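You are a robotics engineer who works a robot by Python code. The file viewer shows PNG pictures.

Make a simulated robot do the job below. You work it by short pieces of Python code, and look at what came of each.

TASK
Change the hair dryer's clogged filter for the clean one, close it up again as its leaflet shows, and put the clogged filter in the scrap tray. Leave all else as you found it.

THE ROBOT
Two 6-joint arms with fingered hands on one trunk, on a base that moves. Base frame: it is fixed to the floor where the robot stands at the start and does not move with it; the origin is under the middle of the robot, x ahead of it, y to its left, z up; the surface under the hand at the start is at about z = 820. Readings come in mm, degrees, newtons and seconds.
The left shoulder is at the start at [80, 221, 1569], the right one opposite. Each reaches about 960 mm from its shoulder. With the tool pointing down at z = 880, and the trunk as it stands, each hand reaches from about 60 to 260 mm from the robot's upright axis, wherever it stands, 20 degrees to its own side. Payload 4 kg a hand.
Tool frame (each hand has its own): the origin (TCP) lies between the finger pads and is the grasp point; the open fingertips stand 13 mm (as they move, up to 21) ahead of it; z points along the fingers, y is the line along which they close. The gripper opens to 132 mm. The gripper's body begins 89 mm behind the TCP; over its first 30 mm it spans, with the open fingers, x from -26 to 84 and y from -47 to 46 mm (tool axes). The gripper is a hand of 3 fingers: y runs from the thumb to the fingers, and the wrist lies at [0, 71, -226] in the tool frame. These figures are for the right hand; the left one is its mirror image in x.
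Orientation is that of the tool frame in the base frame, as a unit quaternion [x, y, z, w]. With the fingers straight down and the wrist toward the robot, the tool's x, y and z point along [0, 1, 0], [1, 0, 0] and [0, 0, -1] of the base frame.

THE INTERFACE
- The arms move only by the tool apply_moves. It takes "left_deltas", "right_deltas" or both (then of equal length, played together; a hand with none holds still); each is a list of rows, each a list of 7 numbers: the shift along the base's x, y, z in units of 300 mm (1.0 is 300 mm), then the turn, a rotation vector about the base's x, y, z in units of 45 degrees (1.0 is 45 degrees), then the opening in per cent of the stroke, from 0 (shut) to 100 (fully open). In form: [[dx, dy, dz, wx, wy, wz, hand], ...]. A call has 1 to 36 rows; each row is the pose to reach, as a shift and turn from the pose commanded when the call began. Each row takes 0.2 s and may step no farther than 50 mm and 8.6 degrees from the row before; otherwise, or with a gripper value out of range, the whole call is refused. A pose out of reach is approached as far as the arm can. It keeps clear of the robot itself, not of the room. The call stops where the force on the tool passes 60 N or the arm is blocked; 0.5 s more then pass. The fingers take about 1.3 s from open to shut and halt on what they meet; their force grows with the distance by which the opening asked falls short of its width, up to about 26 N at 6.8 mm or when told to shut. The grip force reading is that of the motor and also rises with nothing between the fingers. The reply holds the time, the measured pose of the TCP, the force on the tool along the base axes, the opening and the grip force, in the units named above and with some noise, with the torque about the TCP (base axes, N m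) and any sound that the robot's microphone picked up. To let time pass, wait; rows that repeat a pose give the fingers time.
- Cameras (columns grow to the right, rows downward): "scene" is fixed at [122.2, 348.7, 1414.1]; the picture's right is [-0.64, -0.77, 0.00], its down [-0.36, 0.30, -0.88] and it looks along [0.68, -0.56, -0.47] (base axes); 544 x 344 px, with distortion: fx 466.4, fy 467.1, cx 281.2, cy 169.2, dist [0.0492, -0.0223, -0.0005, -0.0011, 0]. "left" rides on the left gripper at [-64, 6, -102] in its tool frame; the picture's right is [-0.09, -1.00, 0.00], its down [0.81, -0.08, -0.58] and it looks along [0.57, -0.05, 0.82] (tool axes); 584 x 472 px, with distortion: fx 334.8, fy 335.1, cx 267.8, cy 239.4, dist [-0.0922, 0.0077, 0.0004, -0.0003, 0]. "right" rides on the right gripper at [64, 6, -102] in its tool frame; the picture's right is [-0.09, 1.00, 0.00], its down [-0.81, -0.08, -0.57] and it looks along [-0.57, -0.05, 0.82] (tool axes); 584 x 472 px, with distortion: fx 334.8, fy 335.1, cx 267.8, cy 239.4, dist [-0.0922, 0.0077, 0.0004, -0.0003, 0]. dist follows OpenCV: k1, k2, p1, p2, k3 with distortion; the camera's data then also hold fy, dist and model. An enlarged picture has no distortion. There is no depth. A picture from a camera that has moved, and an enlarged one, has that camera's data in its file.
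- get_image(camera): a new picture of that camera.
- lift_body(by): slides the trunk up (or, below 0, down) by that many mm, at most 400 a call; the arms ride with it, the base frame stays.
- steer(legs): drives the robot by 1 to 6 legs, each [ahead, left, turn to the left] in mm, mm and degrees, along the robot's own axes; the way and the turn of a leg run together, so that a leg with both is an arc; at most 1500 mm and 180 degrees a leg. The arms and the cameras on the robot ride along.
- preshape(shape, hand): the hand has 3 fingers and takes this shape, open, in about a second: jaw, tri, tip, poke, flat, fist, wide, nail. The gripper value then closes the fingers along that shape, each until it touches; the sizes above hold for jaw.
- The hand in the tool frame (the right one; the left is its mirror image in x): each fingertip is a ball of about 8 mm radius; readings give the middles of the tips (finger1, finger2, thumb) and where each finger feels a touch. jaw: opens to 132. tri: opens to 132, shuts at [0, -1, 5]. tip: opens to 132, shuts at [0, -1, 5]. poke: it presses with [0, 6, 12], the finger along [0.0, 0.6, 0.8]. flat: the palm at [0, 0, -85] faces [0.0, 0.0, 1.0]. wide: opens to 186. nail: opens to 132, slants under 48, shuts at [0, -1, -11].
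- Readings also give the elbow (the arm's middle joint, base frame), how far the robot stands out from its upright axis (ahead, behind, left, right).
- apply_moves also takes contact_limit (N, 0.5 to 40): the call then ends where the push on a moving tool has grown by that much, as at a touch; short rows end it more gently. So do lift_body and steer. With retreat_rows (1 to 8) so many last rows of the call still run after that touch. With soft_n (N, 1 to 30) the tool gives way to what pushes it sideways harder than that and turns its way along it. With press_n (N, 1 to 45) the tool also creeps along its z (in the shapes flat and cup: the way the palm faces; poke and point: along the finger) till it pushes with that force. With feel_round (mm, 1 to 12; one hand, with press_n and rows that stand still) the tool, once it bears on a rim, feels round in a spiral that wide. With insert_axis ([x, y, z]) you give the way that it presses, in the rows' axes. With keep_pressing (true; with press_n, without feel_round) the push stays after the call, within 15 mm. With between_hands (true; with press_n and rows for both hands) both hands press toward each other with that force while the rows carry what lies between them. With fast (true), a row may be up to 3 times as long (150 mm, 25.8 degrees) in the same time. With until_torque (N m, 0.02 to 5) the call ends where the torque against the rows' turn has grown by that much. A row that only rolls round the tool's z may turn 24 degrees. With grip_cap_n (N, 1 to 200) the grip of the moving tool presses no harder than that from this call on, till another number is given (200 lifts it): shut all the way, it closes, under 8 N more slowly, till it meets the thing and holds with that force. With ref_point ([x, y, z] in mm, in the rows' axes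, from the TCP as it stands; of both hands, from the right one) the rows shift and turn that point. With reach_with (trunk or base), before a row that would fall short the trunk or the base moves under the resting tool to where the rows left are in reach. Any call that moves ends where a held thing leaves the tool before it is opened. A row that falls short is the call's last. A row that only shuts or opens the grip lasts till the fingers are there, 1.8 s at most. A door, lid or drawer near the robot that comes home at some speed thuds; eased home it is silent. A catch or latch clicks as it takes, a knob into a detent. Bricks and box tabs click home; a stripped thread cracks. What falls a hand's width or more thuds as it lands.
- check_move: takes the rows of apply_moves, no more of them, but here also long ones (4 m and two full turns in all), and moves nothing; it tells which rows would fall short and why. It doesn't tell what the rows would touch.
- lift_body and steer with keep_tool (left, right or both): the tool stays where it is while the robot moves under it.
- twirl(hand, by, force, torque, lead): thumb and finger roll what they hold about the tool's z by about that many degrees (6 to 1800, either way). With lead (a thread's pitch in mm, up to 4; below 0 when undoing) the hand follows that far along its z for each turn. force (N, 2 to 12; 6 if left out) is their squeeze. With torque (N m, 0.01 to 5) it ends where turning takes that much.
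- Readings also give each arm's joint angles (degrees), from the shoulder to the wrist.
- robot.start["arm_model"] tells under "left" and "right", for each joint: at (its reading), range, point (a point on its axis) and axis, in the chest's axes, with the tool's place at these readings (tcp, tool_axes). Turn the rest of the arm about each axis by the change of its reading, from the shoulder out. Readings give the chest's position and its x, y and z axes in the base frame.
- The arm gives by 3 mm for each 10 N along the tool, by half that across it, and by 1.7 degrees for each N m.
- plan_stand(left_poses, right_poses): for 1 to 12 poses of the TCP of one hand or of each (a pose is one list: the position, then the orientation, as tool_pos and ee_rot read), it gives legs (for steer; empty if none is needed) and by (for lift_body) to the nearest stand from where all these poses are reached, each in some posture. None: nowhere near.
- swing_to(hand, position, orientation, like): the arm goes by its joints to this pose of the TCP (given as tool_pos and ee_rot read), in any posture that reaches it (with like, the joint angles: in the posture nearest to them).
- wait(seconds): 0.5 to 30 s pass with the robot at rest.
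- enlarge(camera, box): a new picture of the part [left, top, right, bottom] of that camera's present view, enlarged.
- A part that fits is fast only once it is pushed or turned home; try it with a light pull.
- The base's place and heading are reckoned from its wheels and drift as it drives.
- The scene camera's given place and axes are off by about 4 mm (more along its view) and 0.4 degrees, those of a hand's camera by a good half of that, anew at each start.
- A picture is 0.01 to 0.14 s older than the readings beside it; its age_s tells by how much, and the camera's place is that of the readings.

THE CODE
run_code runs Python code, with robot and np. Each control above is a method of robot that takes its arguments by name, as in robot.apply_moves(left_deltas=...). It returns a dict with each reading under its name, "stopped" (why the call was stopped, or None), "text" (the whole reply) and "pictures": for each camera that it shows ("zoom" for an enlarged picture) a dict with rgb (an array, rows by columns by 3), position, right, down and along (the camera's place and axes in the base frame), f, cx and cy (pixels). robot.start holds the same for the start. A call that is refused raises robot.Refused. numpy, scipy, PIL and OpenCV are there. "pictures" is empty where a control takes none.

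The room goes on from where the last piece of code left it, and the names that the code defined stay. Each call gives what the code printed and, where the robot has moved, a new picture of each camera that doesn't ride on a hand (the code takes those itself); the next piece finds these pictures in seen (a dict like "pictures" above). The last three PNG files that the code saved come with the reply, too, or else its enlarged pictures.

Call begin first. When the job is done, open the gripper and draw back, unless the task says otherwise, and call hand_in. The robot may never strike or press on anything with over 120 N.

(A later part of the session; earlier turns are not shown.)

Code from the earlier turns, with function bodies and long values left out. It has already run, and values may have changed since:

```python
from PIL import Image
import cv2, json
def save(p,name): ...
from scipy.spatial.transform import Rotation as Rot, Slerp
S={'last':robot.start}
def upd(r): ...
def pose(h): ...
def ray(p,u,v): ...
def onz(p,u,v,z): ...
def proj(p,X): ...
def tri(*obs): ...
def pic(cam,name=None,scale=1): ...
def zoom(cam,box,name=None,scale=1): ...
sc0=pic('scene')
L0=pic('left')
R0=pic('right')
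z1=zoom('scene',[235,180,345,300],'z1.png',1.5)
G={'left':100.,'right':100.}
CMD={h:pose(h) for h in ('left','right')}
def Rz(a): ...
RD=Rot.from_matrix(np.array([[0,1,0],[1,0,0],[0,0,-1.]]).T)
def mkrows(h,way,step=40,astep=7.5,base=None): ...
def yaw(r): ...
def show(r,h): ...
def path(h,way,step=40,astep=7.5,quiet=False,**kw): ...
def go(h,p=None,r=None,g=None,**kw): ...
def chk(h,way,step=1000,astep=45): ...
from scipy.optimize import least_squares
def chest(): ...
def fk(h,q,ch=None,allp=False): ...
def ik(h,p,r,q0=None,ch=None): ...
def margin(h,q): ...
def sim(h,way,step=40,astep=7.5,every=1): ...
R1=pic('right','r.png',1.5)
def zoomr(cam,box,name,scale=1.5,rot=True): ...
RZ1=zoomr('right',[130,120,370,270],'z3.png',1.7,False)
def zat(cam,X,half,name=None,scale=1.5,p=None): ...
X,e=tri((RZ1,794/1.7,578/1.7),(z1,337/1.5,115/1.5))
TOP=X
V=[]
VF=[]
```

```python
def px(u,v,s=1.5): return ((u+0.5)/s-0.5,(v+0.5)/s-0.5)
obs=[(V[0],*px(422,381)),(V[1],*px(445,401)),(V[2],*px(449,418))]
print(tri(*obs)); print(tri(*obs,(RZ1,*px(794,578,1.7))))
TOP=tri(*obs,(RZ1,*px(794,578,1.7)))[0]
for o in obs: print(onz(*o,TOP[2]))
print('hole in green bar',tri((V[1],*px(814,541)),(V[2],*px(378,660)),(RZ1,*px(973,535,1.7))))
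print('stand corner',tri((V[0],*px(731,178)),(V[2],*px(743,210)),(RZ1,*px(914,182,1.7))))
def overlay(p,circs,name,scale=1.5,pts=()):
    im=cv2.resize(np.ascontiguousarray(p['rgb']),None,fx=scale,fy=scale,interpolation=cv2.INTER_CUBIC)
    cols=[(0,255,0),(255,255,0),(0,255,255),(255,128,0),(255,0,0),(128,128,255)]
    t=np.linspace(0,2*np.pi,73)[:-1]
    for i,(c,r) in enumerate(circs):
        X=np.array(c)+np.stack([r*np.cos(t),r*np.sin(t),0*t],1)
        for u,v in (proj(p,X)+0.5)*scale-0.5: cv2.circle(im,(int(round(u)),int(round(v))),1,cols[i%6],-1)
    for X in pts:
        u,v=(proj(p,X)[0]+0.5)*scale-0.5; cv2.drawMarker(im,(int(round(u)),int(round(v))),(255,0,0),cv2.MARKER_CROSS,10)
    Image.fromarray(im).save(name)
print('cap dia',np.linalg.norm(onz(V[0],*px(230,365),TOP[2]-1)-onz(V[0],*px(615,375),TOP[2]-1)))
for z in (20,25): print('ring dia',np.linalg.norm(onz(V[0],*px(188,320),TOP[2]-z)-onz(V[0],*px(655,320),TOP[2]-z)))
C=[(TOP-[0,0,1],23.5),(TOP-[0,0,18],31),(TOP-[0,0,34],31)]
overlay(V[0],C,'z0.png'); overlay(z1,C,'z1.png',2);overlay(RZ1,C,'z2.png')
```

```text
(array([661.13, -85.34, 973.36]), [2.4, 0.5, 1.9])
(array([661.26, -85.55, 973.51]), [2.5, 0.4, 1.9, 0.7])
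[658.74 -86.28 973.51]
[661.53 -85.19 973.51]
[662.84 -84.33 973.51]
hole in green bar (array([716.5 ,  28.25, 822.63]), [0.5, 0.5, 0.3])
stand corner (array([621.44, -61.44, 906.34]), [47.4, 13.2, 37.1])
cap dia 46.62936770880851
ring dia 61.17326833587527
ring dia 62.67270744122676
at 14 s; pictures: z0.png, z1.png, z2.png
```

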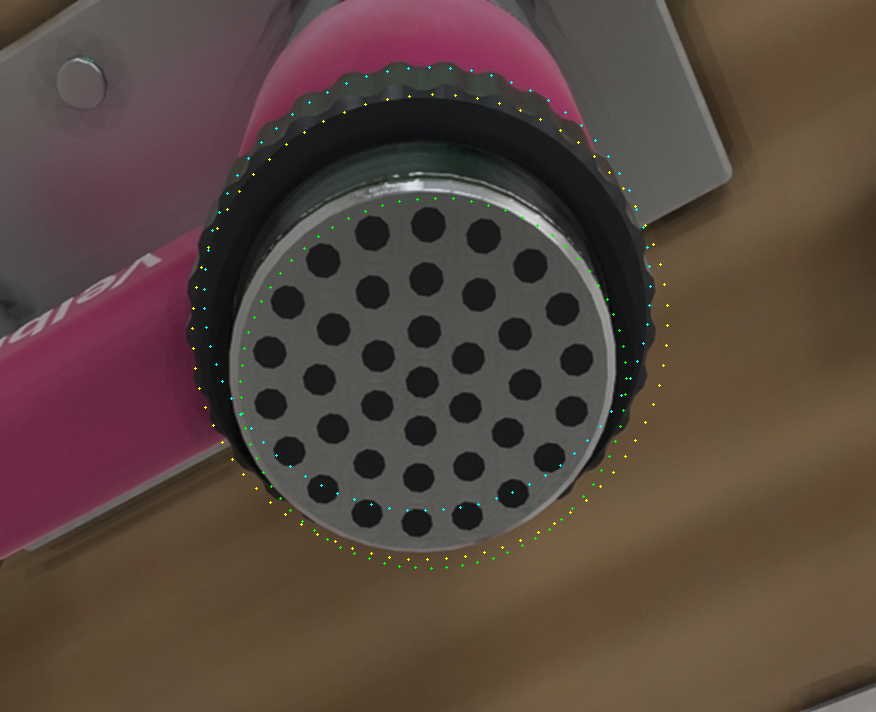

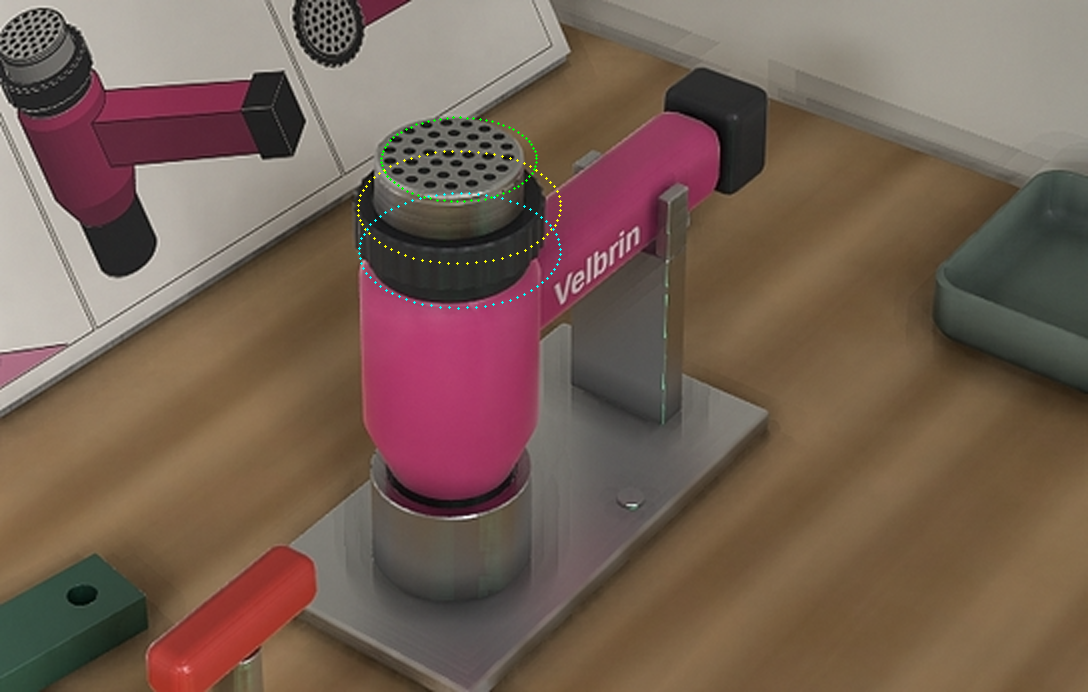

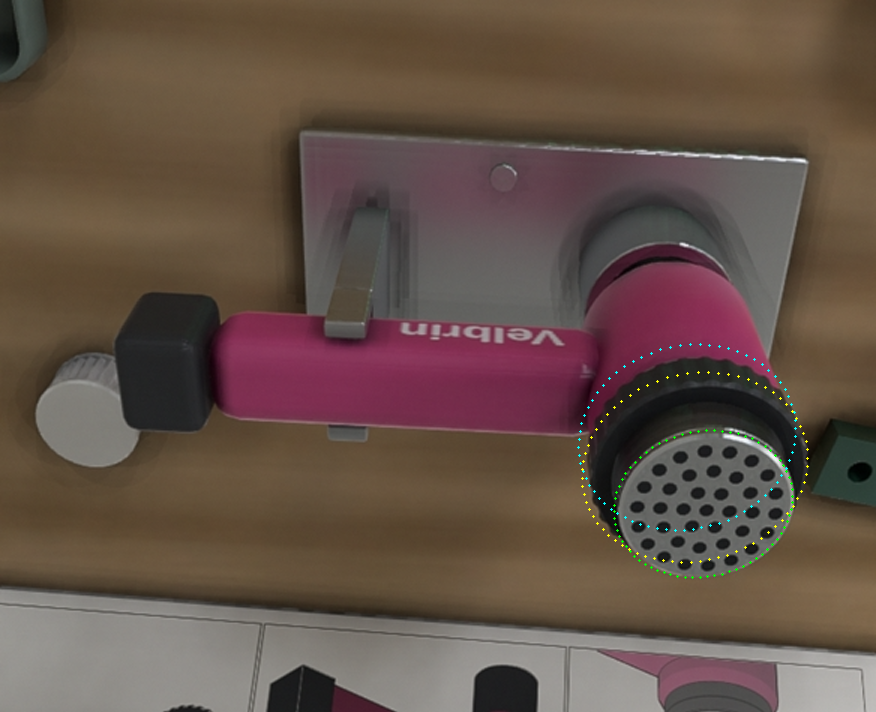

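```python
def holes(p,X,R=22):
    g=cv2.cvtColor(np.ascontiguousarray(p['rgb']),cv2.COLOR_RGB2GRAY).astype(np.float32)
    c=proj(p,X)[0]; s=p['f']/((np.array(X)-p['position'])@p['along'])
    yy,xx=np.mgrid[:g.shape[0],:g.shape[1]]
    m=np.hypot(xx-c[0],yy-c[1])<14*s
    th=(np.percentile(g[m],10)+np.percentile(g[m],80))/2
    n,lab,st,cen=cv2.connectedComponentsWithStats((g<th).astype(np.uint8))
    A=np.pi*(2*s)**2
    k=[i for i in range(1,n) if 0.3*A<st[i,4]<1.6*A and np.hypot(*(cen[i]-c))<27*s and st[i,4]>0.55*st[i,2]*st[i,3]]
    pts=cen[k]; W=np.array([onz(p,u,v,X[2]) for u,v in pts]); mu=W.mean(0)
    j=np.argmin(np.linalg.norm(W-mu,axis=1))
    return pts[j],len(k),np.linalg.norm(W[j]-mu),W
for p in V+[RZ1]:
    c,n,d,W=holes(p,TOP); print(c,n,d,np.sort(np.linalg.norm(W-W.mean(0),axis=1))[[1,6,7,18,19,-1]])
def tilt(a,tx=0,ty=0): return Rz(a)*RD*Rot.from_euler('xy',[tx,ty],degrees=True)
views=[([640,-60,1050],tilt(170)),([700,-120,1120],tilt(170)),([620,-120,1060],tilt(140,0,12)),([690,-60,1060],tilt(130,0,-10)),([600,-110,1040],tilt(110,0,20)),([680,-40,1090],tilt(100,10,0)),([670,-130,1050],tilt(90,-8,0)),([660,-85,1030],tilt(70))]
q=None
for P,R in views:
    q,e=ik('right',np.array(P),R,q); print(q.round(0),round(e,1),round(margin('right',q)))
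```

```text
[281.01 254.32] 37 0.016564282312840743 [ 6.2   6.24 12.43 12.46 18.62 18.7 ]
[296.53 267.57] 37 0.00720313247844677 [ 6.18  6.21 12.37 12.42 18.56 18.62]
[299.11 279.04] 37 0.0007435130427632531 [ 6.16  6.21 12.37 12.43 18.54 18.64]
[470.54 339.66] 37 0.07169791404494065 [ 6.03  6.16 12.19 12.32 18.35 18.51]
[ -19.   23.    0.   80.  -20.  -68. -149.] 0.0 23
[ -11.   31.    0.   78.  -14.  -72. -159.] 0.0 13
[ -19.   27.    0.   73.  -39.  -87. -128.] 0.0 28
[ -19.   31.    0.   68.  -35.  -77. -106.] 0.0 38
[ -20.   39.    0.   49.  -41. -104. -102.] 0.0 11
[ -26.   50.    0.   37.  -48. -100.  -77.] 0.0 15
[ -12.   38.    0.   55.  -32. -100.  -82.] 0.0 15
[ -18.   49.    0.   30.  -31. -105.  -53.] 0.0 10
at 14 s; pictures: none, as the robot has not moved
```

```python
CAL=[]
for P,R in views:
    r=go('right',P,R,quiet=True); r=upd(robot.wait(seconds=0.5))
    p=pic('right'); z=zat('right',TOP,70,None,1,p)
    try:
        c,n,d,W=holes(z,TOP)
    except Exception as ex: print('fail',ex); continue
    pp,qq=pose('right')
    print(pp-np.array(P),n,round(d,2),onz(z,*c,TOP[2]),r['robot x, y, heading'],r['chest position'])
    CAL.append(dict(full=p,z=z,c=c,n=n,d=d,pp=pp,qq=qq,W=W))
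ims=[cv2.resize(c['full']['rgb'],None,fx=0.6,fy=0.6,interpolation=cv2.INTER_AREA) for c in CAL]
while len(ims)<9: ims.append(ims[0]*0)
Image.fromarray(np.vstack([np.hstack(ims[i:i+3]) for i in (0,3,6)])).save('m.png')
```

```text
[-1.4  0.5  1. ] 37 0.01 [662.94 -85.43 973.51] [-1.1, 1.8, 0.2] [3.5, 0.8, 1568.8]
[-2.1  0.4  0.2] 37 0.01 [661.16 -83.61 973.51] [-1.1, 1.8, 0.2] [4.2, 0.2, 1568.3]
[-4.9  1.7  1.9] 37 0.01 [662.89 -84.33 973.51] [-1.1, 1.8, 0.2] [4.1, 1.8, 1568.6]
[-3.2  0.2  1.8] 37 0.04 [660.26 -86.13 973.51] [-1.1, 1.8, 0.2] [4.3, 1.8, 1568.6]
[-3.9  0.6  0.2] 37 0.02 [662.04 -84.7  973.51] [-1.1, 1.8, 0.2] [4.4, 1.9, 1568.6]
[-2.5 -0.4  1.1] 37 0.01 [658.6  -86.58 973.51] [-1.1, 1.8, 0.2] [5.0, 0.6, 1568.2]
[-5.9  0.8 -0.2] 37 0.01 [659.29 -83.54 973.51] [-1.1, 1.8, 0.2] [4.8, 0.4, 1568.4]
[-3.   2.   0.9] 37 0.01 [658.92 -86.17 973.51] [-1.1, 1.8, 0.2] [5.2, 1.3, 1568.4]
at 30 s; pictures: scene, m.png
```

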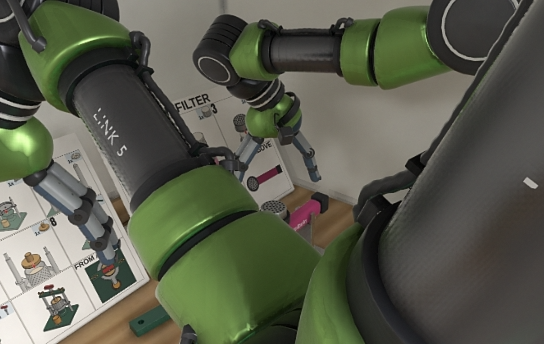

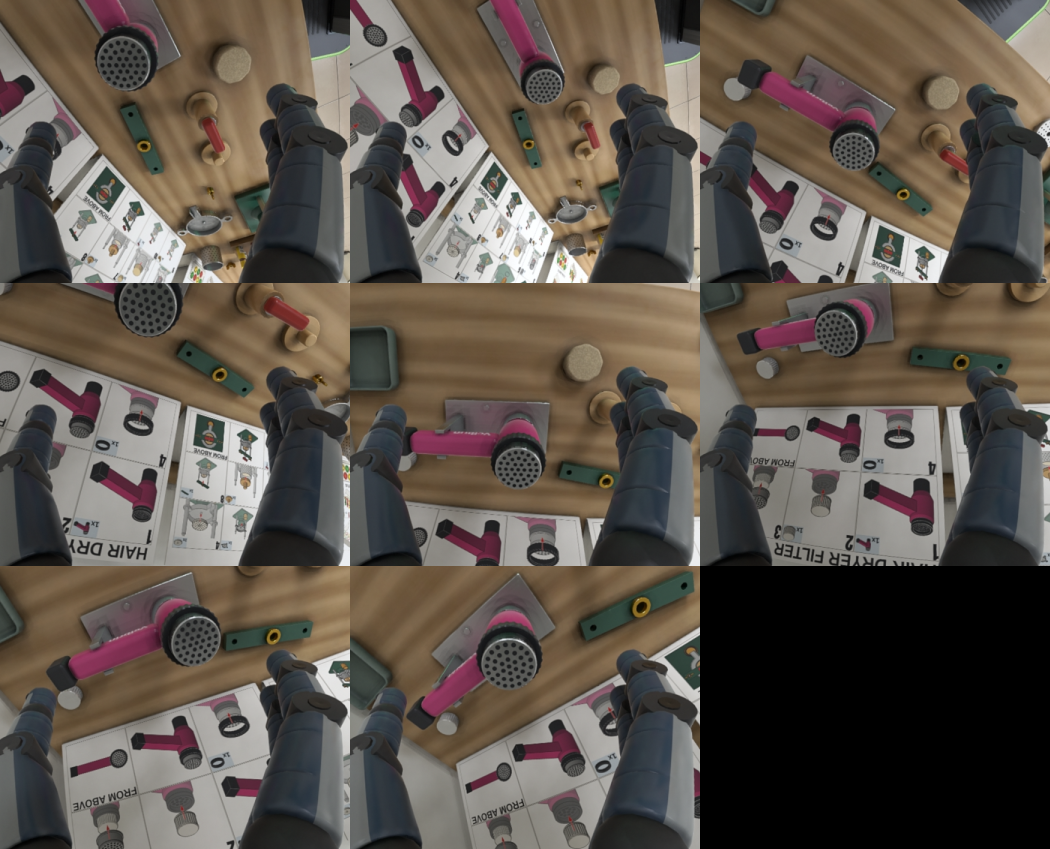

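```python
def darkblob(p,X,rad=3.3,win=14):
    g=cv2.cvtColor(np.ascontiguousarray(p['rgb']),cv2.COLOR_RGB2GRAY).astype(np.float32)
    c=proj(p,X)[0]
    if not(8<c[0]<g.shape[1]-8 and 8<c[1]<g.shape[0]-8): return None
    s=p['f']/((np.array(X)-p['position'])@p['along'])
    b=cv2.GaussianBlur(g,(0,0),rad*s*0.6)
    yy,xx=np.mgrid[:g.shape[0],:g.shape[1]]
    m=np.hypot(xx-c[0],yy-c[1])<6*s
    b2=np.where(m,b,999); v,u=np.unravel_index(b2.argmin(),b.shape)
    m=np.hypot(xx-u,yy-v)<rad*s*1.7
    hi=np.percentile(g[m],75); lo=g[m].min(); w=np.clip((hi-g)/(hi-lo)-0.35,0,0.3)*m
    return np.array([(w*xx).sum()/w.sum(),(w*yy).sum()/w.sum()]),hi,lo
H0=np.array([716.5,28.25,822.6])
OBS=[(c['z'],0,c['c']) for c in CAL]+[(p,0,holes(p,TOP)[0]) for p in V+[RZ1]]
for p in [c['full'] for c in CAL]+VF+[R1]:
    d=darkblob(p,H0)
    if d is not None:
        print(d,onz(p,*d[0],H0[2])); OBS.append((p,1,d[0]))
def corr(p,x):
    M=np.stack([p['right'],p['down'],p['along']],1); q=dict(p)
    q['position']=np.array(p['position'])+M@x[:3]
    M2=M@Rot.from_rotvec(np.radians(x[3:6])).as_matrix()
    q['right'],q['down'],q['along']=M2.T; return q
def res(x):
    out=[]
    for p,k,c in OBS:
        o,d=ray(corr(p,x),*c); X=x[6+3*k:9+3*k]; v=X-o; e=v-d*(v@d); out+=list(e/(0.35 if k==0 else 0.6))
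    return np.r_[out,x[:3]/2.5,x[3:6]/0.3]
s=least_squares(res,np.r_[np.zeros(6),TOP,H0],loss='soft_l1'); print(s.x); print(np.sqrt(np.diag(np.linalg.inv(s.jac.T@s.jac))))
print(np.linalg.norm(s.fun[:-6].reshape(-1,3),axis=1))
```

```text
(array([217.33, 190.23]), np.float32(50.0), np.float32(1.0)) [717.05  27.01 822.6 ]
(array([283.11, 196.78]), np.float32(49.0), np.float32(2.0)) [715.08  29.06 822.6 ]
(array([297.96, 288.85]), np.float32(46.0), np.float32(3.0)) [717.3   28.41 822.6 ]
(array([314.41, 117.62]), np.float32(41.0), np.float32(2.0)) [714.29  26.44 822.6 ]
(array([364.81, 315.24]), np.float32(48.0), np.float32(3.0)) [716.29  28.57 822.6 ]
(array([366.71, 122.65]), np.float32(33.0), np.float32(1.0)) [711.75  25.56 822.6 ]
(array([390.52, 125.48]), np.float32(46.0), np.float32(2.0)) [713.58  29.34 822.6 ]
(array([405.11, 102.54]), np.float32(41.0), np.float32(1.0)) [713.    27.49 822.6 ]
(array([395.41, 123.7 ]), np.float32(42.0), np.float32(1.0)) [713.45  26.74 822.6 ]
(array([330.27, 192.77]), np.float32(47.0), np.float32(2.0)) [715.95  27.69 822.6 ]
(array([261.31, 214.  ]), np.float32(44.0), np.float32(3.0)) [717.04  28.14 822.6 ]
(array([366.4 , 225.62]), np.float32(48.0), np.float32(2.0)) [715.94  27.5  822.6 ]
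[  2.31   0.     3.11  -0.17   0.1   -0.08 659.85 -83.07 976.86 712.09  26.04 832.03]
[0.54 0.86 0.71 0.13 0.11 0.11 0.31 0.27 1.25 0.61 0.67 2.1 ]
[1.29 0.94 0.48 0.21 1.28 1.52 1.55 1.92 2.83 1.99 2.4  0.95 1.06 0.95 0.49 0.14 1.42 2.13 0.79 0.6  1.29 1.37 1.4  0.98]
at 30 s; pictures: none, as the robot has not moved
```

```python
XC={'right':s.x[:6].copy(),'left':np.zeros(6),'scene':np.zeros(6)}
TOP=s.x[6:9].copy(); H0=s.x[9:12].copy()
_pic,_zoom=pic,zoom
def pic(cam,name=None,scale=1): return corr(_pic(cam,name,scale),XC[cam])
def zoom(cam,box,name=None,scale=1): return corr(_zoom(cam,box,name,scale),XC[cam])
C=[(TOP-[0,0,1],23),(TOP-[0,0,17],29.5),(TOP-[0,0,33],29.5)]
overlay(corr(CAL[4]['z'],XC['right']),C,'z0.png'); overlay(corr(RZ1,XC['right']),C,'z1.png')
Rc=corr(R1,XC['right']); RZc=corr(RZ1,XC['right']); R0c=corr(R0,XC['right'])
print('filter top',tri((RZc,*px(100,479,1.7)),(R0c,487,21),(corr(CAL[5]['full'],XC['right']),(765-700)/.6,(368-283)/.6),(corr(CAL[7]['full'],XC['right']),(448-350)/.6,(724-566)/.6)))
# left-camera observer poses
def look(h,campos,target,roll=0):
    # tool pose which puts the hand camera at campos looking at target
    sx=-1 if h=='left' else 1
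    cr=np.array([-0.09,sx*1.0,0]);cd=np.array([-sx*0.81,-0.08,-0.58]);ca=np.array([-sx*0.57,-0.05,0.82])
    Mt=Rot.from_matrix(np.stack([cr,cd,ca],1))
    a=np.array(target,float)-campos;a/=np.linalg.norm(a)
    d=np.array([0,0,1.])-a*a[2];d/=np.linalg.norm(d)   # picture upside down, as with fingers down
    Mw=Rot.from_rotvec(a*np.radians(roll))*Rot.from_matrix(np.stack([np.cross(d,a),d,a],1))
    R=Mw*Mt.inv(); return np.array(campos,float)-R.apply([sx*64,6,-102]),R
for cp in ([600,200,1000],[560,190,1010],[660,220,1000],[520,150,1000],[450,100,1000]):
    for roll in (0,90,-90,180):
        P,R=look('left',np.array(cp,float),TOP-[0,0,20],roll)
        q,e=ik('left',P,R); _,_,pts=fk('left',q,None,True)
        print(cp,roll,P,q.round(0),round(e,1),round(margin('left',q)),'elbow',pts[3].round(0),'wrist',pts[5].round(0))
```

```text
filter top (array([ 770.83, -267.42,  837.27]), [2.1, 1.6, 1.8, 2.8])
[600, 200, 1000] 0 [624.77  84.46 976.06] [   1.   11.    0.   72.   50.  -37. -185.] 0.0 -13 elbow [ 186.  225. 1207.] wrist [ 521.  234. 1127.]
[600, 200, 1000] 90 [630.76  84.73 982.58] [   4.   26.    0.   12.  -44.   95. -162.] 14.6 10 elbow [ 278.  237. 1248.] wrist [459. 249. 956.]
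[600, 200, 1000] -90 [618.51  82.25 981.91] [   5.   46.    0.   12.   36.  -77. -130.] 58.4 10 elbow [ 375.  250. 1337.] wrist [ 646.  275. 1126.]
[600, 200, 1000] 180 [624.49  82.52 988.42] [  10.   35.    0.   12.   76. -115.  -59.] 134.8 0 elbow [ 320.  264. 1281.] wrist [ 540.  301. 1019.]
[560, 190, 1010] 0 [600.61  79.93 982.21] [  -2.    3.    0.   83.   33.  -33. -165.] 0.0 7 elbow [ 139.  220. 1196.] wrist [ 478.  208. 1139.]
[560, 190, 1010] 90 [606.56  80.85 988.68] [   0.   12.    0.   37.  -36.   83. -162.] 0.0 10 elbow [ 192.  223. 1209.] wrist [422. 224. 953.]
[560, 190, 1010] -90 [594.79  76.67 988.02] [   6.   45.    0.   12.   38.  -76. -126.] 21.3 10 elbow [ 368.  252. 1328.] wrist [ 632.  279. 1109.]
[560, 190, 1010] 180 [600.74  77.59 994.5 ] [  10.   32.    0.   12.   79. -112.  -61.] 97.9 3 elbow [ 308.  262. 1272.] wrist [ 518.  297. 1001.]
[660, 220, 1000] 0 [660.28 101.68 976.85] [   5.   24.    0.   53.   63.  -47. -206.] 0.0 -34 elbow [ 267.  240. 1242.] wrist [ 589.  270. 1127.]
[660, 220, 1000] 90 [666.19 100.75 983.37] [   9.   31.    0.   12.  -55.   96. -151.] 49.7 10 elbow [ 302.  257. 1267.] wrist [506. 288. 991.]
[660, 220, 1000] -90 [653.69 100.85 982.7 ] [   5.   50.    0.   12.   30.  -80. -135.] 105.7 10 elbow [ 388.  249. 1355.] wrist [ 671.  273. 1160.]
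[660, 220, 1000] 180 [659.6   99.92 989.22] [  11.   38.    0.   12. -110. -239. -235.] 180.9 -124 elbow [ 338.  271. 1298.] wrist [ 574.  314. 1052.]
[520, 150, 1000] 0 [580.97  49.05 974.95] [ -11.   -2.    0.   88.    2.  -25. -127.] 0.0 45 elbow [ 103.  218. 1192.] wrist [ 435.  155. 1127.]
[520, 150, 1000] 90 [586.57  51.2  981.46] [ -12.    6.    0.   41.  -16.   77. -178.] 0.0 -6 elbow [ 158.  205. 1200.] wrist [379. 156. 941.]
[520, 150, 1000] -90 [575.8   44.86 980.79] [   4.   31.    0.   33.   43.  -76. -114.] 0.0 31 elbow [ 304.  238. 1266.] wrist [ 593.  259. 1080.]
[520, 150, 1000] 180 [581.4   47.02 987.3 ] [   6.   28.    0.   12.   89. -105.  -66.] 75.1 10 elbow [ 289.  243. 1256.] wrist [481. 261. 971.]
[450, 100, 1000] 0 [539.16  22.67 975.39] [-27.  -8.   0.  94. -48. -40. -67.] 0.0 53 elbow [  65.  230. 1192.] wrist [ 367.   79. 1127.]
[450, 100, 1000] 90 [543.81  26.46 981.9 ] [ -34.    2.    0.   46. -162.  -76.  -28.] 0.0 2 elbow [ 123.  193. 1195.] wrist [314.  62. 941.]
[450, 100, 1000] -90 [535.51  17.11 981.23] [  1.   7.   0.  69.  44. -71. -91.] 0.0 44 elbow [ 163.  223. 1201.] wrist [ 486.  226. 1080.]
[450, 100, 1000] 180 [540.16  20.9  987.74] [ -2.  22.   0.  12. 106. -95. -76.] 32.2 10 elbow [ 254.  217. 1234.] wrist [413. 211. 929.]
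at 30 s; pictures: z0.png, z1.png
```

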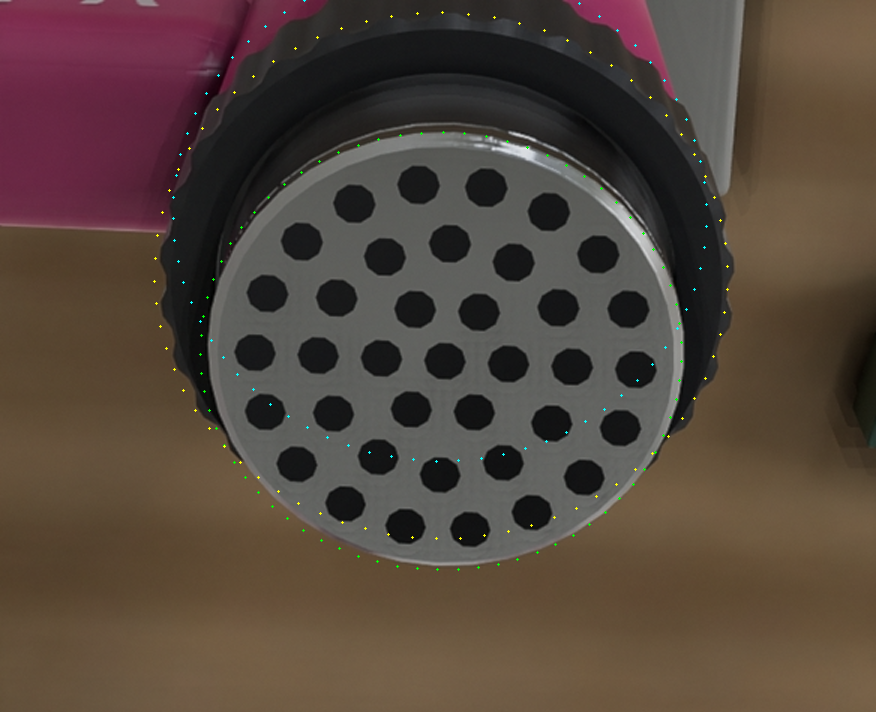

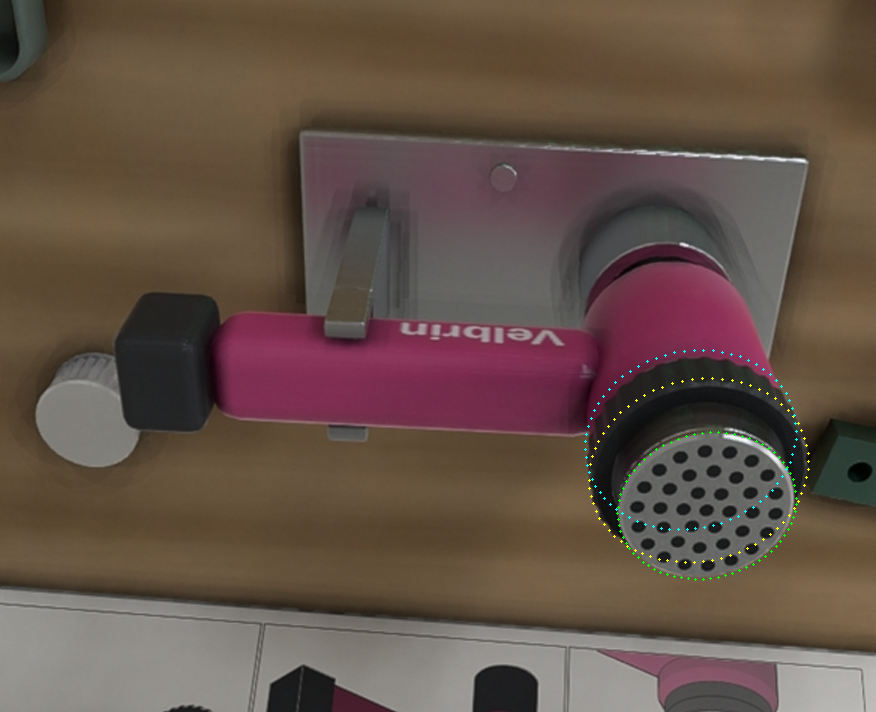

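```python
for nm,uv in dict(b1=(346,256),b2=(519,239),b3=(348,368),post=(402,278),disc=(513,172),pl=(352,90)).items(): print(nm,onz(L0,*uv,828))
print('red handle',tri((sc0,236,289),(corr(CAL[0]['full'],XC['right']),211/.6,134/.6),(corr(CAL[1]['full'],XC['right']),(587-350)/.6,134/.6),(corr(CAL[3]['full'],XC['right']),287/.6,(314-283)/.6)))
PL,RL=look('left',np.array([440,110,1000.]),TOP-[0,0,20],0)
print(PL,RL.apply([0,0,1]))
sim('left',[([540,200,1170],None,None),(PL+[0,0,150],RL,None),(PL,RL,None)])
L=pic('left','l.png',1.5)
```

```text
b1 [548.94 309.35 828.  ]
b2 [376.35 273.11 828.  ]
b3 [501.8  495.77 828.  ]
post [482.63 333.06 828.  ]
disc [420.55 205.17 828.  ]
pl [578.35 156.98 828.  ]
red handle (array([589.97,  50.12, 913.74]), [0.7, 1.2, 4.0, 4.5])
[529.04  32.26 976.25] [ 0.55 -0.48 -0.69]
14 [(np.float64(0.0), 16), (np.float64(0.0), 11), (np.float64(0.0), 8), (np.float64(0.0), 12), (np.float64(0.0), 17), (np.float64(0.0), 23), (np.float64(0.0), 25), (np.float64(0.0), 24), (np.float64(0.0), 25), (np.float64(0.0), 27), (np.float64(0.0), 32), (np.float64(0.0), 38), (np.float64(0.0), 44), (np.float64(0.0), 51)] end [-26. -10.   0.  96. -47. -38. -68.]
at 30 s; pictures: l.png
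```

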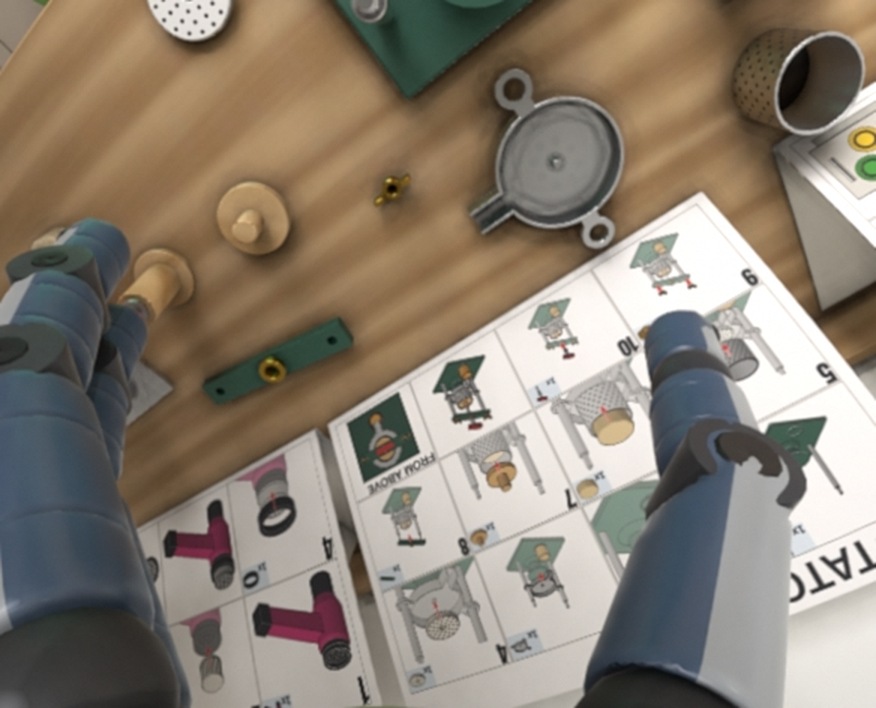

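```python
r=path('left',[([540,200,1170],None,None),(PL+[0,0,150],RL,None),(PL,RL,None)])
L=pic('left','l.png',1.5)
LZ=zat('left',TOP-[0,0,25],60,'z.png',1.5,L)
```

```text
left t 33.4 pos [524.4  35.  978.1] rv [  26.78  -52.5  -127.14] F [-0.5, -0.6, 0.0] T [0.0, 0.03, 0.03] gap 131.8 gf 0.1 J [-25.6, -11.9, 0.0, 97.6, -46.9, -38.6, -68.1] STOP None
    {"left joints allow a turn about the tool's z of": [40.0, -310.0]}
at 33 s; pictures: scene, l.png, z.png
```

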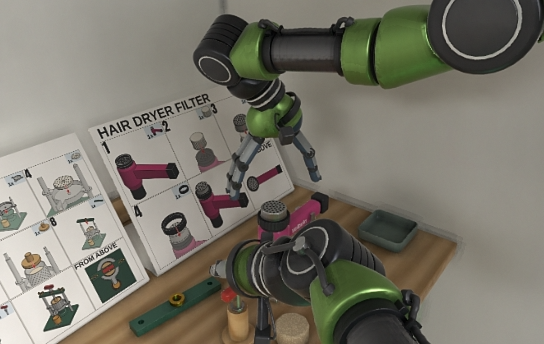

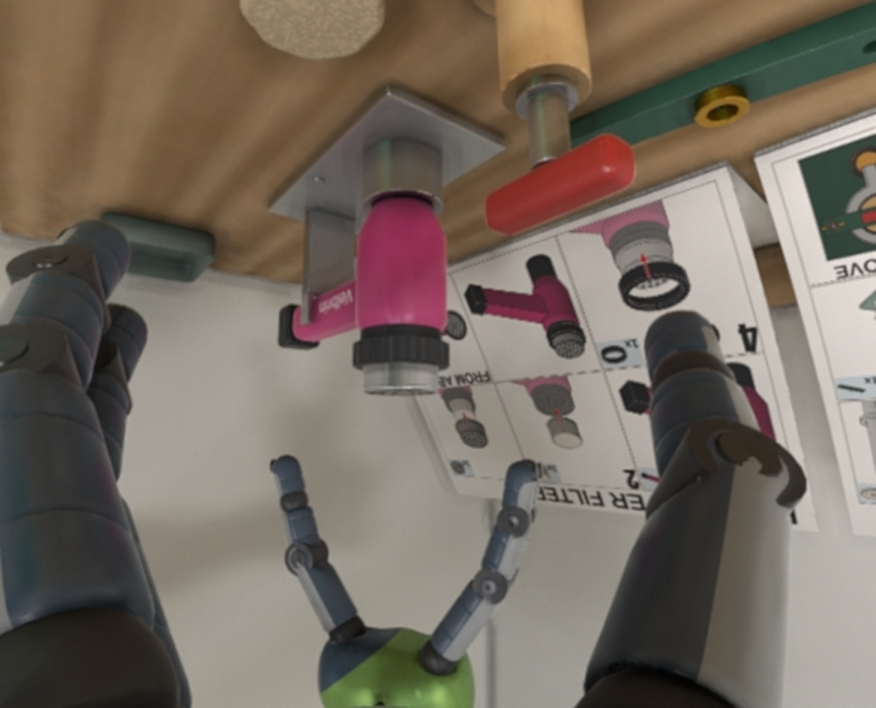

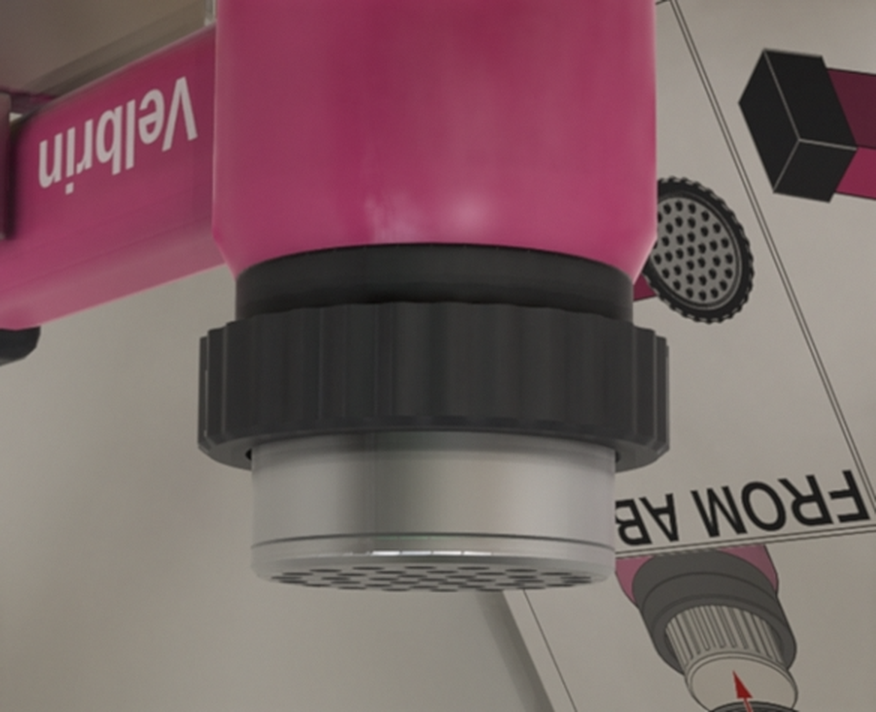

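```python
AX=TOP[:2].copy()
def side(p,u,v,near=0.):
    # lateral offset from the dryer's axis and height, on the vertical plane through the axis (near: that far toward the camera)
    o,d=ray(p,u,v); n=np.r_[AX-o[:2],0]; n/=np.linalg.norm(n)
    X=o+d*((np.r_[AX,0]-n*near-o)@n)/(d@n); t=np.array([n[1],-n[0],0])
    return np.array([(X-np.r_[AX,0])@t,X[2]])
LZ0=LZ
for nm,uv,nr in [('capL',(252,560),0),('capR',(615,560),0),('top c',(434,578),0),('top front',(434,562),21.5),('ringL lo',(199,338),0),('ringR lo',(669,338),0),('ringL hi',(198,447),0),('ringR hi',(669,449),0),('ring front lo',(434,303),29),('ring front hi',(434,417),29),('neckL',(236,290),0),('neckR',(633,290),0),('neck front lo',(434,243),25),('bodyL',(214,230),0),('bodyR',(657,230),0)]:
    print(nm,side(LZ,*px(*uv),nr))
```

```text
capL [ 23.07 977.08]
capR [-21.36 977.03]
top c [  0.79 979.26]
top front [  0.73 979.16]
ringL lo [ 29.99 949.49]
ringR lo [-28.32 949.43]
ringL hi [ 29.9  963.13]
ringR hi [-28.14 963.32]
ring front lo [  0.75 950.7 ]
ring front hi [  0.74 963.62]
neckL [ 25.48 943.42]
neckR [-23.92 943.37]
neck front lo [  0.78 942.94]
bodyL [ 28.33 935.79]
bodyR [-27.   935.74]
at 33 s; pictures: none, as the robot has not moved
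```

```python
def rd(t=0.5): return upd(robot.wait(seconds=t))
def rel(h,d=(0,0,0),rv=(0,0,0),g=None,n=1,**kw):
    g=G[h] if g is None else g
    rows=[[float(x) for x in list(np.array(d)*i/n/300)+list(np.array(rv)*i/n/45)+[g]] for i in range(1,n+1)]
    r=upd(robot.apply_moves(**{h+'_deltas':rows},**kw)); G[h]=g; CMD[h]=pose(h); return r
def fine(h,P,R,tol=0.35,it=3,verbose=True):
    P=np.array(P,float)
    for i in range(it+1):
        rd(); p,q=pose(h); e=P-p; a=np.degrees((R*q.inv()).as_rotvec())
        if (np.linalg.norm(e)<tol and np.linalg.norm(a)<0.2) or i==it: break
        assert np.linalg.norm(e)<15 and np.linalg.norm(a)<5,(e,a)
        rel(h,e,a)
    CMD[h]=(P,R)
    if verbose: print('fine',i,'err',e,a)
def Y(a): return Rz(a)*RD
def lz(name='z.png',X=None,half=70,scale=1.5):
    p=zat('left',np.r_[AX,960] if X is None else X,half); 
    im=Image.fromarray(p['rgb']).rotate(180); im.resize((int(im.width*scale),int(im.height*scale)),Image.LANCZOS).save(name); return p
def up(u,v,s=1.5): 
    a,b=px(u,v,s); return 583-a,471-b
go('right',np.r_[AX,1010],Y(68),68); fine('right',np.r_[AX,1010],Y(68))
a=[]
for i in range(5): rd(); a.append(np.r_[pose('right')[0],yaw(pose('right')[1]),S['last']['right_wrist_force']])
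print(np.std(a,0),np.mean(a,0))
r=go('right',np.r_[AX,961],step=10,contact_limit=5); fine('right',np.r_[AX,961],Y(68))
print(S['last']['right_fingertips'])
lz(half=90); pic('right','r.png',1.5)
```

```text
right t 34.2 pos [ 656.2  -82.6 1009.8] rv [-0.09 -0.09 67.99] F [0.3, 0.6, -0.4] T [0.01, -0.03, 0.01] gap 97.2 gf 4.1 J [-18.8, 48.5, 0.0, 29.2, -30.1, -104.0, -49.5] STOP None
    {"right joints allow a turn about the tool's z of": [0.0, -120.0]}
fine 3 err [ 0.65 -1.17  0.6 ] [0.   0.   0.01]
[0.   0.04 0.   0.   0.   0.   0.39 0.59 0.43] [ 659.2   -81.92 1009.5     0.      0.     67.99   -0.24    0.16   -0.06]
  resync; dev 38.3 0.0
right t 42.9 pos [658.4 -82.2 999.3] rv [ 0.    0.   67.99] F [0.6, 0.4, 1.1] T [-0.02, -0.01, 0.0] gap 90.1 gf 0.0 J [-18.6, 56.1, 0.0, 11.7, -29.3, -95.5, -44.8] STOP None
    {'right hand out of reach, approached as far as the arm can': 'row 2 (row 2: the arm is stretched; short by 11.0 mm and 0.0 degrees)', "right joints allow a turn about the tool's z of": [0.0, 0.0]}
Traceback (most recent call last):
  File "code18", line 26, in <module>
    r=go('right',np.r_[AX,961],step=10,contact_limit=5); fine('right',np.r_[AX,961],Y(68))
                                                         ~~~~^^^^^^^^^^^^^^^^^^^^^^^^^^^^^
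  File "code18", line 12, in fine
    assert np.linalg.norm(e)<15 and np.linalg.norm(a)<5,(e,a)
           ^^^^^^^^^^^^^^^^^^^^^^^^^^^^^^^^^^^^^^^^^^^^
AssertionError: (array([  1.35,  -0.87, -38.3 ]), array([0.  , 0.  , 0.01]))
at 43 s; pictures: scene
```

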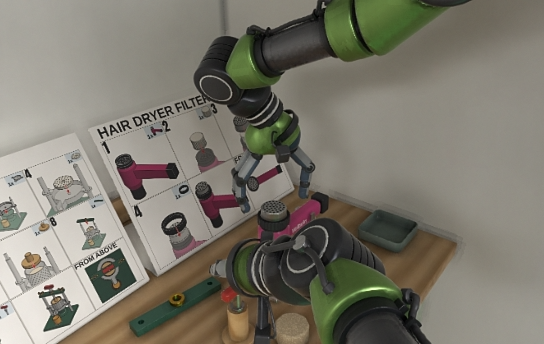

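```python
c0,C0=chest()
def mp(h,P,dz,yaws,dx=0,dy=0):
    out=[];q=np.array([-20,35,0,55,-38,-85,-95.])
    for a in yaws:
        qq,e=ik(h,np.array(P,float),Y(a),q,(c0+[dx,dy,dz],C0))
        m=min(margin(h,qq),qq[3]-12)
        out.append('%4d'%m if e<0.5 else '   x')
        if e<0.5 and qq[3]>0: q=qq
    return ''.join(out)
ys=list(range(180,29,-10)); print(' '*28+''.join('%4d'%a for a in ys))
for dz in (0,-40,-80,-120,-160):
    for nm,P in dict(ring=[660,-83,958],above=[660,-83,1020],filt=[771,-267,835],filtup=[771,-267,1000],tray=[606,-358,850]).items():
        print('%5d %-22s'%(dz,nm),mp('right',P,dz,ys))
```

```text
180 170 160 150 140 130 120 110 100  90  80  70  60  50  40  30
    0 ring                     12  26  39  43  39  34  28  21   8   x   x   x   x   x   x   x
    0 above                     9  22  33  44  41  36  30  25  21  17  14  12   x   x   x   x
    0 filt                      x   x   x   x   x   x   x   x   x   x   x   x   x   x   x   x
    0 filtup                  -15   3  14   6   x   x   x   x   x   x   x   x   x   x   x   x
    0 tray                    -39 -18   3  24  33  30  26  20  10   x   x   x   x   x   x   x
  -40 ring                     10  23  35  46  44  39  34  29  25  21  10   x   x   x   x   x
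  -40 above                     8  19  30  40  35  30  25  20  15  11   7   4   1   1   2   x
  -40 filt                      x   x   x   x   x   x   x   x   x   x   x   x   x   x   x   x
  -40 filtup                  -13   1  16  26  22  13   x   x   x   x   x   x   x   x   x   x
  -40 tray                    -34 -16   1  19  34  44  41  37  33  27  20   8   x   x   x   x
  -80 ring                      8  21  32  43  38  33  28  23  18  14  10   8   7   x   x   x
  -80 above                     6  17  28  35  30  25  20  15  10   5   1  -2  -5  -7  -9 -10
  -80 filt                      x   x   x   x   x   x   x   x   x   x   x   x   x   x   x   x
  -80 filtup                  -13   0  13  26  32  28  20   7   x   x   x   x   x   x   x   x
  -80 tray                    -30 -15   0  15  30  42  51  48  42  37  32  27  24  17   2   x
 -120 ring                      7  18  29  37  33  28  23  18  13   8   4   0  -1  -3  -4  -4
 -120 above                     5  16  26  29  25  21  16  11   6   1  -3  -7 -11 -14 -16 -18
 -120 filt                      x   x   x   x   x   x   x   x   x   x   x   x   x   x   x   x
 -120 filtup                  -12   0  11  23  35  36  30  23  11   x   x   x   x   x   x   x
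 -120 tray                    -28 -14   0  13  26  38  47  42  36  31  25  20  16  12   9   7
 -160 ring                      6  17  27  32  28  23  18  13   8   3   0  -4  -8 -10 -12 -14
 -160 above                     4  14  23  25  21  16  11   7   2  -2  -7 -12 -16 -19 -22 -24
 -160 filt                    -15   3  10   x   x   x   x   x   x   x   x   x   x   x   x   x
 -160 filtup                  -12   0  10  21  32  38  34  30  23  11   x   x   x   x   x   x
 -160 tray                    -27 -14  -1  11  24  35  42  36  31  25  20  15  10   5   2  -1
at 43 s; pictures: none, as the robot has not moved
```

```python
for dz in (-50,-120,-220,-260):
    q,e=ik('left',*pose('left'),None,(c0+[0,0,dz],C0)); print(dz,q.round(0),e,margin('left',q))
    print('%5d %-22s'%(dz,'filt'),mp('right',[771,-267,835],dz,ys))
go('right',np.r_[AX,1015],Y(90))
r=upd(robot.lift_body(by=-50,keep_tool='both')); show(r,'right'); show(r,'left'); print(r['chest position'])
for h in CMD: CMD[h]=pose(h)
```

```text
-50 [-25. -12.   0. 106. -40. -44. -77.] 4.0934775450125293e-13 41.251775151761535
  -50 filt                      x   x   x   x   x   x   x   x   x   x   x   x   x   x   x   x
-120 [-25. -11.   0. 117. -34. -54. -87.] 8.733460961802442e-13 30.13756618948686
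 -120 filt                      x   x   x   x   x   x   x   x   x   x   x   x   x   x   x   x
-220 [-25.  -6.   0. 130. -29. -69. -97.] 5.551889005652658e-13 17.359398376817097
 -220 filt                    -13   0  15  28  26  20   8   x   x   x   x   x   x   x   x   x
-260 [ -25.   -3.    0.  134.  -28.  -76. -101.] 4.2272097399015393e-13 13.311673177790567
 -260 filt                    -13   0  13  25  35  31  25  15   x   x   x   x   x   x   x   x
right t 45.1 pos [ 657.9  -84.  1016.9] rv [-0.09  0.27 89.66] F [-0.1, 0.3, 0.1] T [-0.01, -0.01, 0.0] gap 90.1 gf 0.0 J [-19.8, 41.1, 0.0, 43.6, -37.9, -98.6, -71.0] STOP None
    {"right joints allow a turn about the tool's z of": [30.0, -90.0]}
right t 46.6 pos [ 658.7  -84.2 1017.1] rv [ 0.    0.18 89.66] F [0.0, 0.4, -0.1] T [0.0, -0.01, 0.0] gap 90.1 gf 0.0 J [-19.9, 39.7, 0.0, 54.8, -39.2, -106.2, -77.1] STOP None
left t 46.6 pos [525.7  35.3 980.2] rv [  26.68  -52.41 -127.29] F [-0.2, -1.0, 0.2] T [-0.01, -0.03, -0.03] gap 131.8 gf 0.0 J [-25.6, -12.7, 0.0, 106.8, -40.4, -44.7, -76.7] STOP None
[3.6, -0.8, 1518.9]
at 47 s; pictures: scene
```

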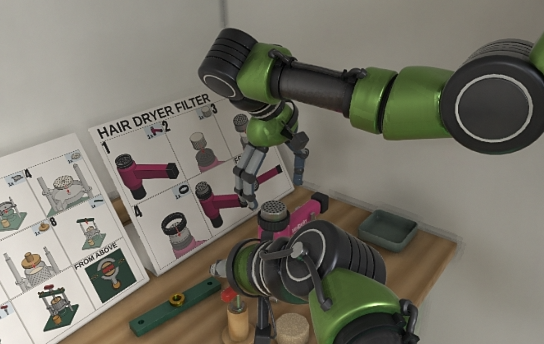

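```python
go('right',np.r_[AX,1010],Y(85),quiet=True)
for ax in range(3):
    p0=pose('right')[0]; cum=np.zeros(3)
    for d in (1,1,1,-1,-1,-1,-1,-1,-1,1,1,1):
        v=np.zeros(3);v[ax]=d;cum+=v
        r=rel('right',v); print(ax,cum,pose('right')[0]-p0,yaw(pose('right')[1]),r['time_s'])
```

```text
0 [1. 0. 0.] [ 1.   1.2 -2.1] [-0.09  0.09 85.41] 47.9
0 [2. 0. 0.] [ 1.   1.  -2.1] [-0.09  0.09 85.41] 48.1
0 [3. 0. 0.] [ 1.7  0.  -1.9] [-0.09  0.09 85.41] 48.6
0 [2. 0. 0.] [ 1.9  0.1 -1.9] [-0.09  0.09 85.41] 48.8
0 [1. 0. 0.] [ 1.5  0.6 -1.2] [-0.09  0.09 85.41] 49.3
0 [0. 0. 0.] [ 1.3  0.7 -1.3] [-0.09  0.09 85.41] 49.6
0 [-1.  0.  0.] [-1.9  0.4 -0.9] [-0.09  0.09 85.53] 50.1
0 [-2.  0.  0.] [-3.1  0.2 -1. ] [-0.09  0.09 85.53] 50.8
0 [-3.  0.  0.] [-3.4  0.8 -1.5] [-0.09  0.09 85.53] 51.3
0 [-2.  0.  0.] [-2.9  0.7 -1.3] [-0.09  0.09 85.41] 51.7
0 [-1.  0.  0.] [-3.1  1.4 -1.1] [-0.09  0.09 85.41] 52.0
0 [0. 0. 0.] [-0.4  1.5 -1.8] [-0.09  0.09 85.41] 52.8
1 [0. 1. 0.] [ 0.8  0.5 -1.1] [-0.09  0.09 85.41] 53.4
1 [0. 2. 0.] [-1.   1.   1.1] [-0.09  0.09 85.53] 53.9
1 [0. 3. 0.] [-1.1  1.2  1.1] [-0.09  0.09 85.53] 54.1
1 [0. 2. 0.] [-1.2  0.5  1.3] [-0.09  0.09 85.53] 54.7
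1 [0. 1. 0.] [-1.4 -0.3  0.7] [-0.09  0.09 85.53] 55.3
1 [0. 0. 0.] [-1.4 -0.6  0.7] [-0.09  0.09 85.41] 55.5
1 [ 0. -1.  0.] [-1.  -0.8  0.7] [-0.09  0.09 85.41] 55.9
1 [ 0. -2.  0.] [-0.2 -3.3  0.4] [-0.09  0.09 85.53] 56.4
1 [ 0. -3.  0.] [ 0.9 -3.1  0.2] [-0.09  0.09 85.41] 56.8
1 [ 0. -2.  0.] [ 0.9 -3.3  0.1] [-0.09  0.09 85.41] 57.0
1 [ 0. -1.  0.] [ 0.6 -1.6  0. ] [-0.09  0.09 85.41] 57.5
1 [0. 0. 0.] [-0.9 -0.9  0.5] [-0.09  0.09 85.41] 58.1
2 [0. 0. 1.] [0.  0.2 0. ] [-0.09  0.09 85.41] 58.3
2 [0. 0. 2.] [0.6 0.2 1.5] [-0.09  0.09 85.53] 59.1
2 [0. 0. 3.] [-0.4 -0.6  1.6] [-0.09  0.09 85.53] 59.8
2 [0. 0. 2.] [1.  0.  1.3] [-0.09  0.09 85.41] 60.4
2 [0. 0. 1.] [0.8 0.1 0.8] [-0.09  0.09 85.41] 60.9
2 [0. 0. 0.] [0.8 0.2 0.7] [-0.09  0.09 85.41] 61.1
2 [ 0.  0. -1.] [ 1.1 -0.5 -1.1] [-0.09  0.09 85.41] 61.9
2 [ 0.  0. -2.] [ 0.7 -0.2 -1.8] [-0.09  0.09 85.41] 62.5
2 [ 0.  0. -3.] [ 1.3  0.9 -2.3] [-0.09  0.09 85.41] 62.9
2 [ 0.  0. -2.] [ 1.5  1.1 -2.4] [-0.09  0.09 85.41] 63.2
2 [ 0.  0. -1.] [ 0.8 -0.5 -0.9] [-0.09  0.09 85.53] 64.0
2 [0. 0. 0.] [ 0.  -0.7 -0.6] [-0.09  0.09 85.53] 64.7
at 65 s; pictures: scene
```

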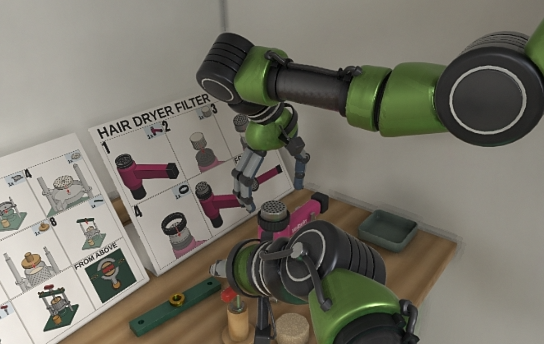

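```python
def grille(z=None):
    z=TOP[2] if z is None else z
    X=np.r_[AX,z]; p=zat('right',X,85); c,n,d,W=holes(p,X); return onz(p,*c,z),n,p
p0=pose('right')[0]; cum=np.zeros(3)
for v in [(0,0,0),(1,0,0),(1,0,0),(0,1,0),(0,1,0),(-1,0,0),(-1,0,0),(-1,0,0),(0,-1,0),(0,-1,0),(0,-1,0),(1,1,0),(0,0,0)]:
    cum+=v; rel('right',v); rd(); X,n,p=grille(); print(cum,pose('right')[0]-p0,X-TOP,n)
```

```text
[0. 0. 0.] [-0.1 -0.3  0. ] [-0.68  0.52  0.  ] 37
[1. 0. 0.] [0.6 1.3 0.9] [ 1.42 -0.45  0.  ] 37
[2. 0. 0.] [2.9 0.6 0.7] [-1.54  0.77  0.  ] 37
[2. 1. 0.] [2.1 1.2 0.7] [-0.15  0.48  0.  ] 37
[2. 2. 0.] [3.1 2.4 0.1] [ 0.96 -0.08  0.  ] 37
[1. 2. 0.] [3.1 2.5 0.2] [ 0.83 -0.03  0.  ] 37
[0. 2. 0.] [-0.4  2.5  0.3] [-0.38 -0.5   0.  ] 37
[-1.  2.  0.] [0.1 3.5 0.5] [0.99 0.46 0.  ] 37
[-1.  1.  0.] [-1.1  2.4  0.6] [-0.04 -0.03  0.  ] 37
[-1.  0.  0.] [-0.6  0.1 -0.1] [-0.11 -0.17  0.  ] 37
[-1. -1.  0.] [-1.2 -0.3  1.1] [ 0.84 -0.7   0.  ] 37
[0. 0. 0.] [1.5 1.9 1.3] [-0.88  1.22  0.  ] 37
[0. 0. 0.] [1.5 1.8 1.3] [-0.94  1.28  0.  ] 37
at 77 s; pictures: scene, 170_zoom.png, 174_zoom.png, 178_zoom.png
```

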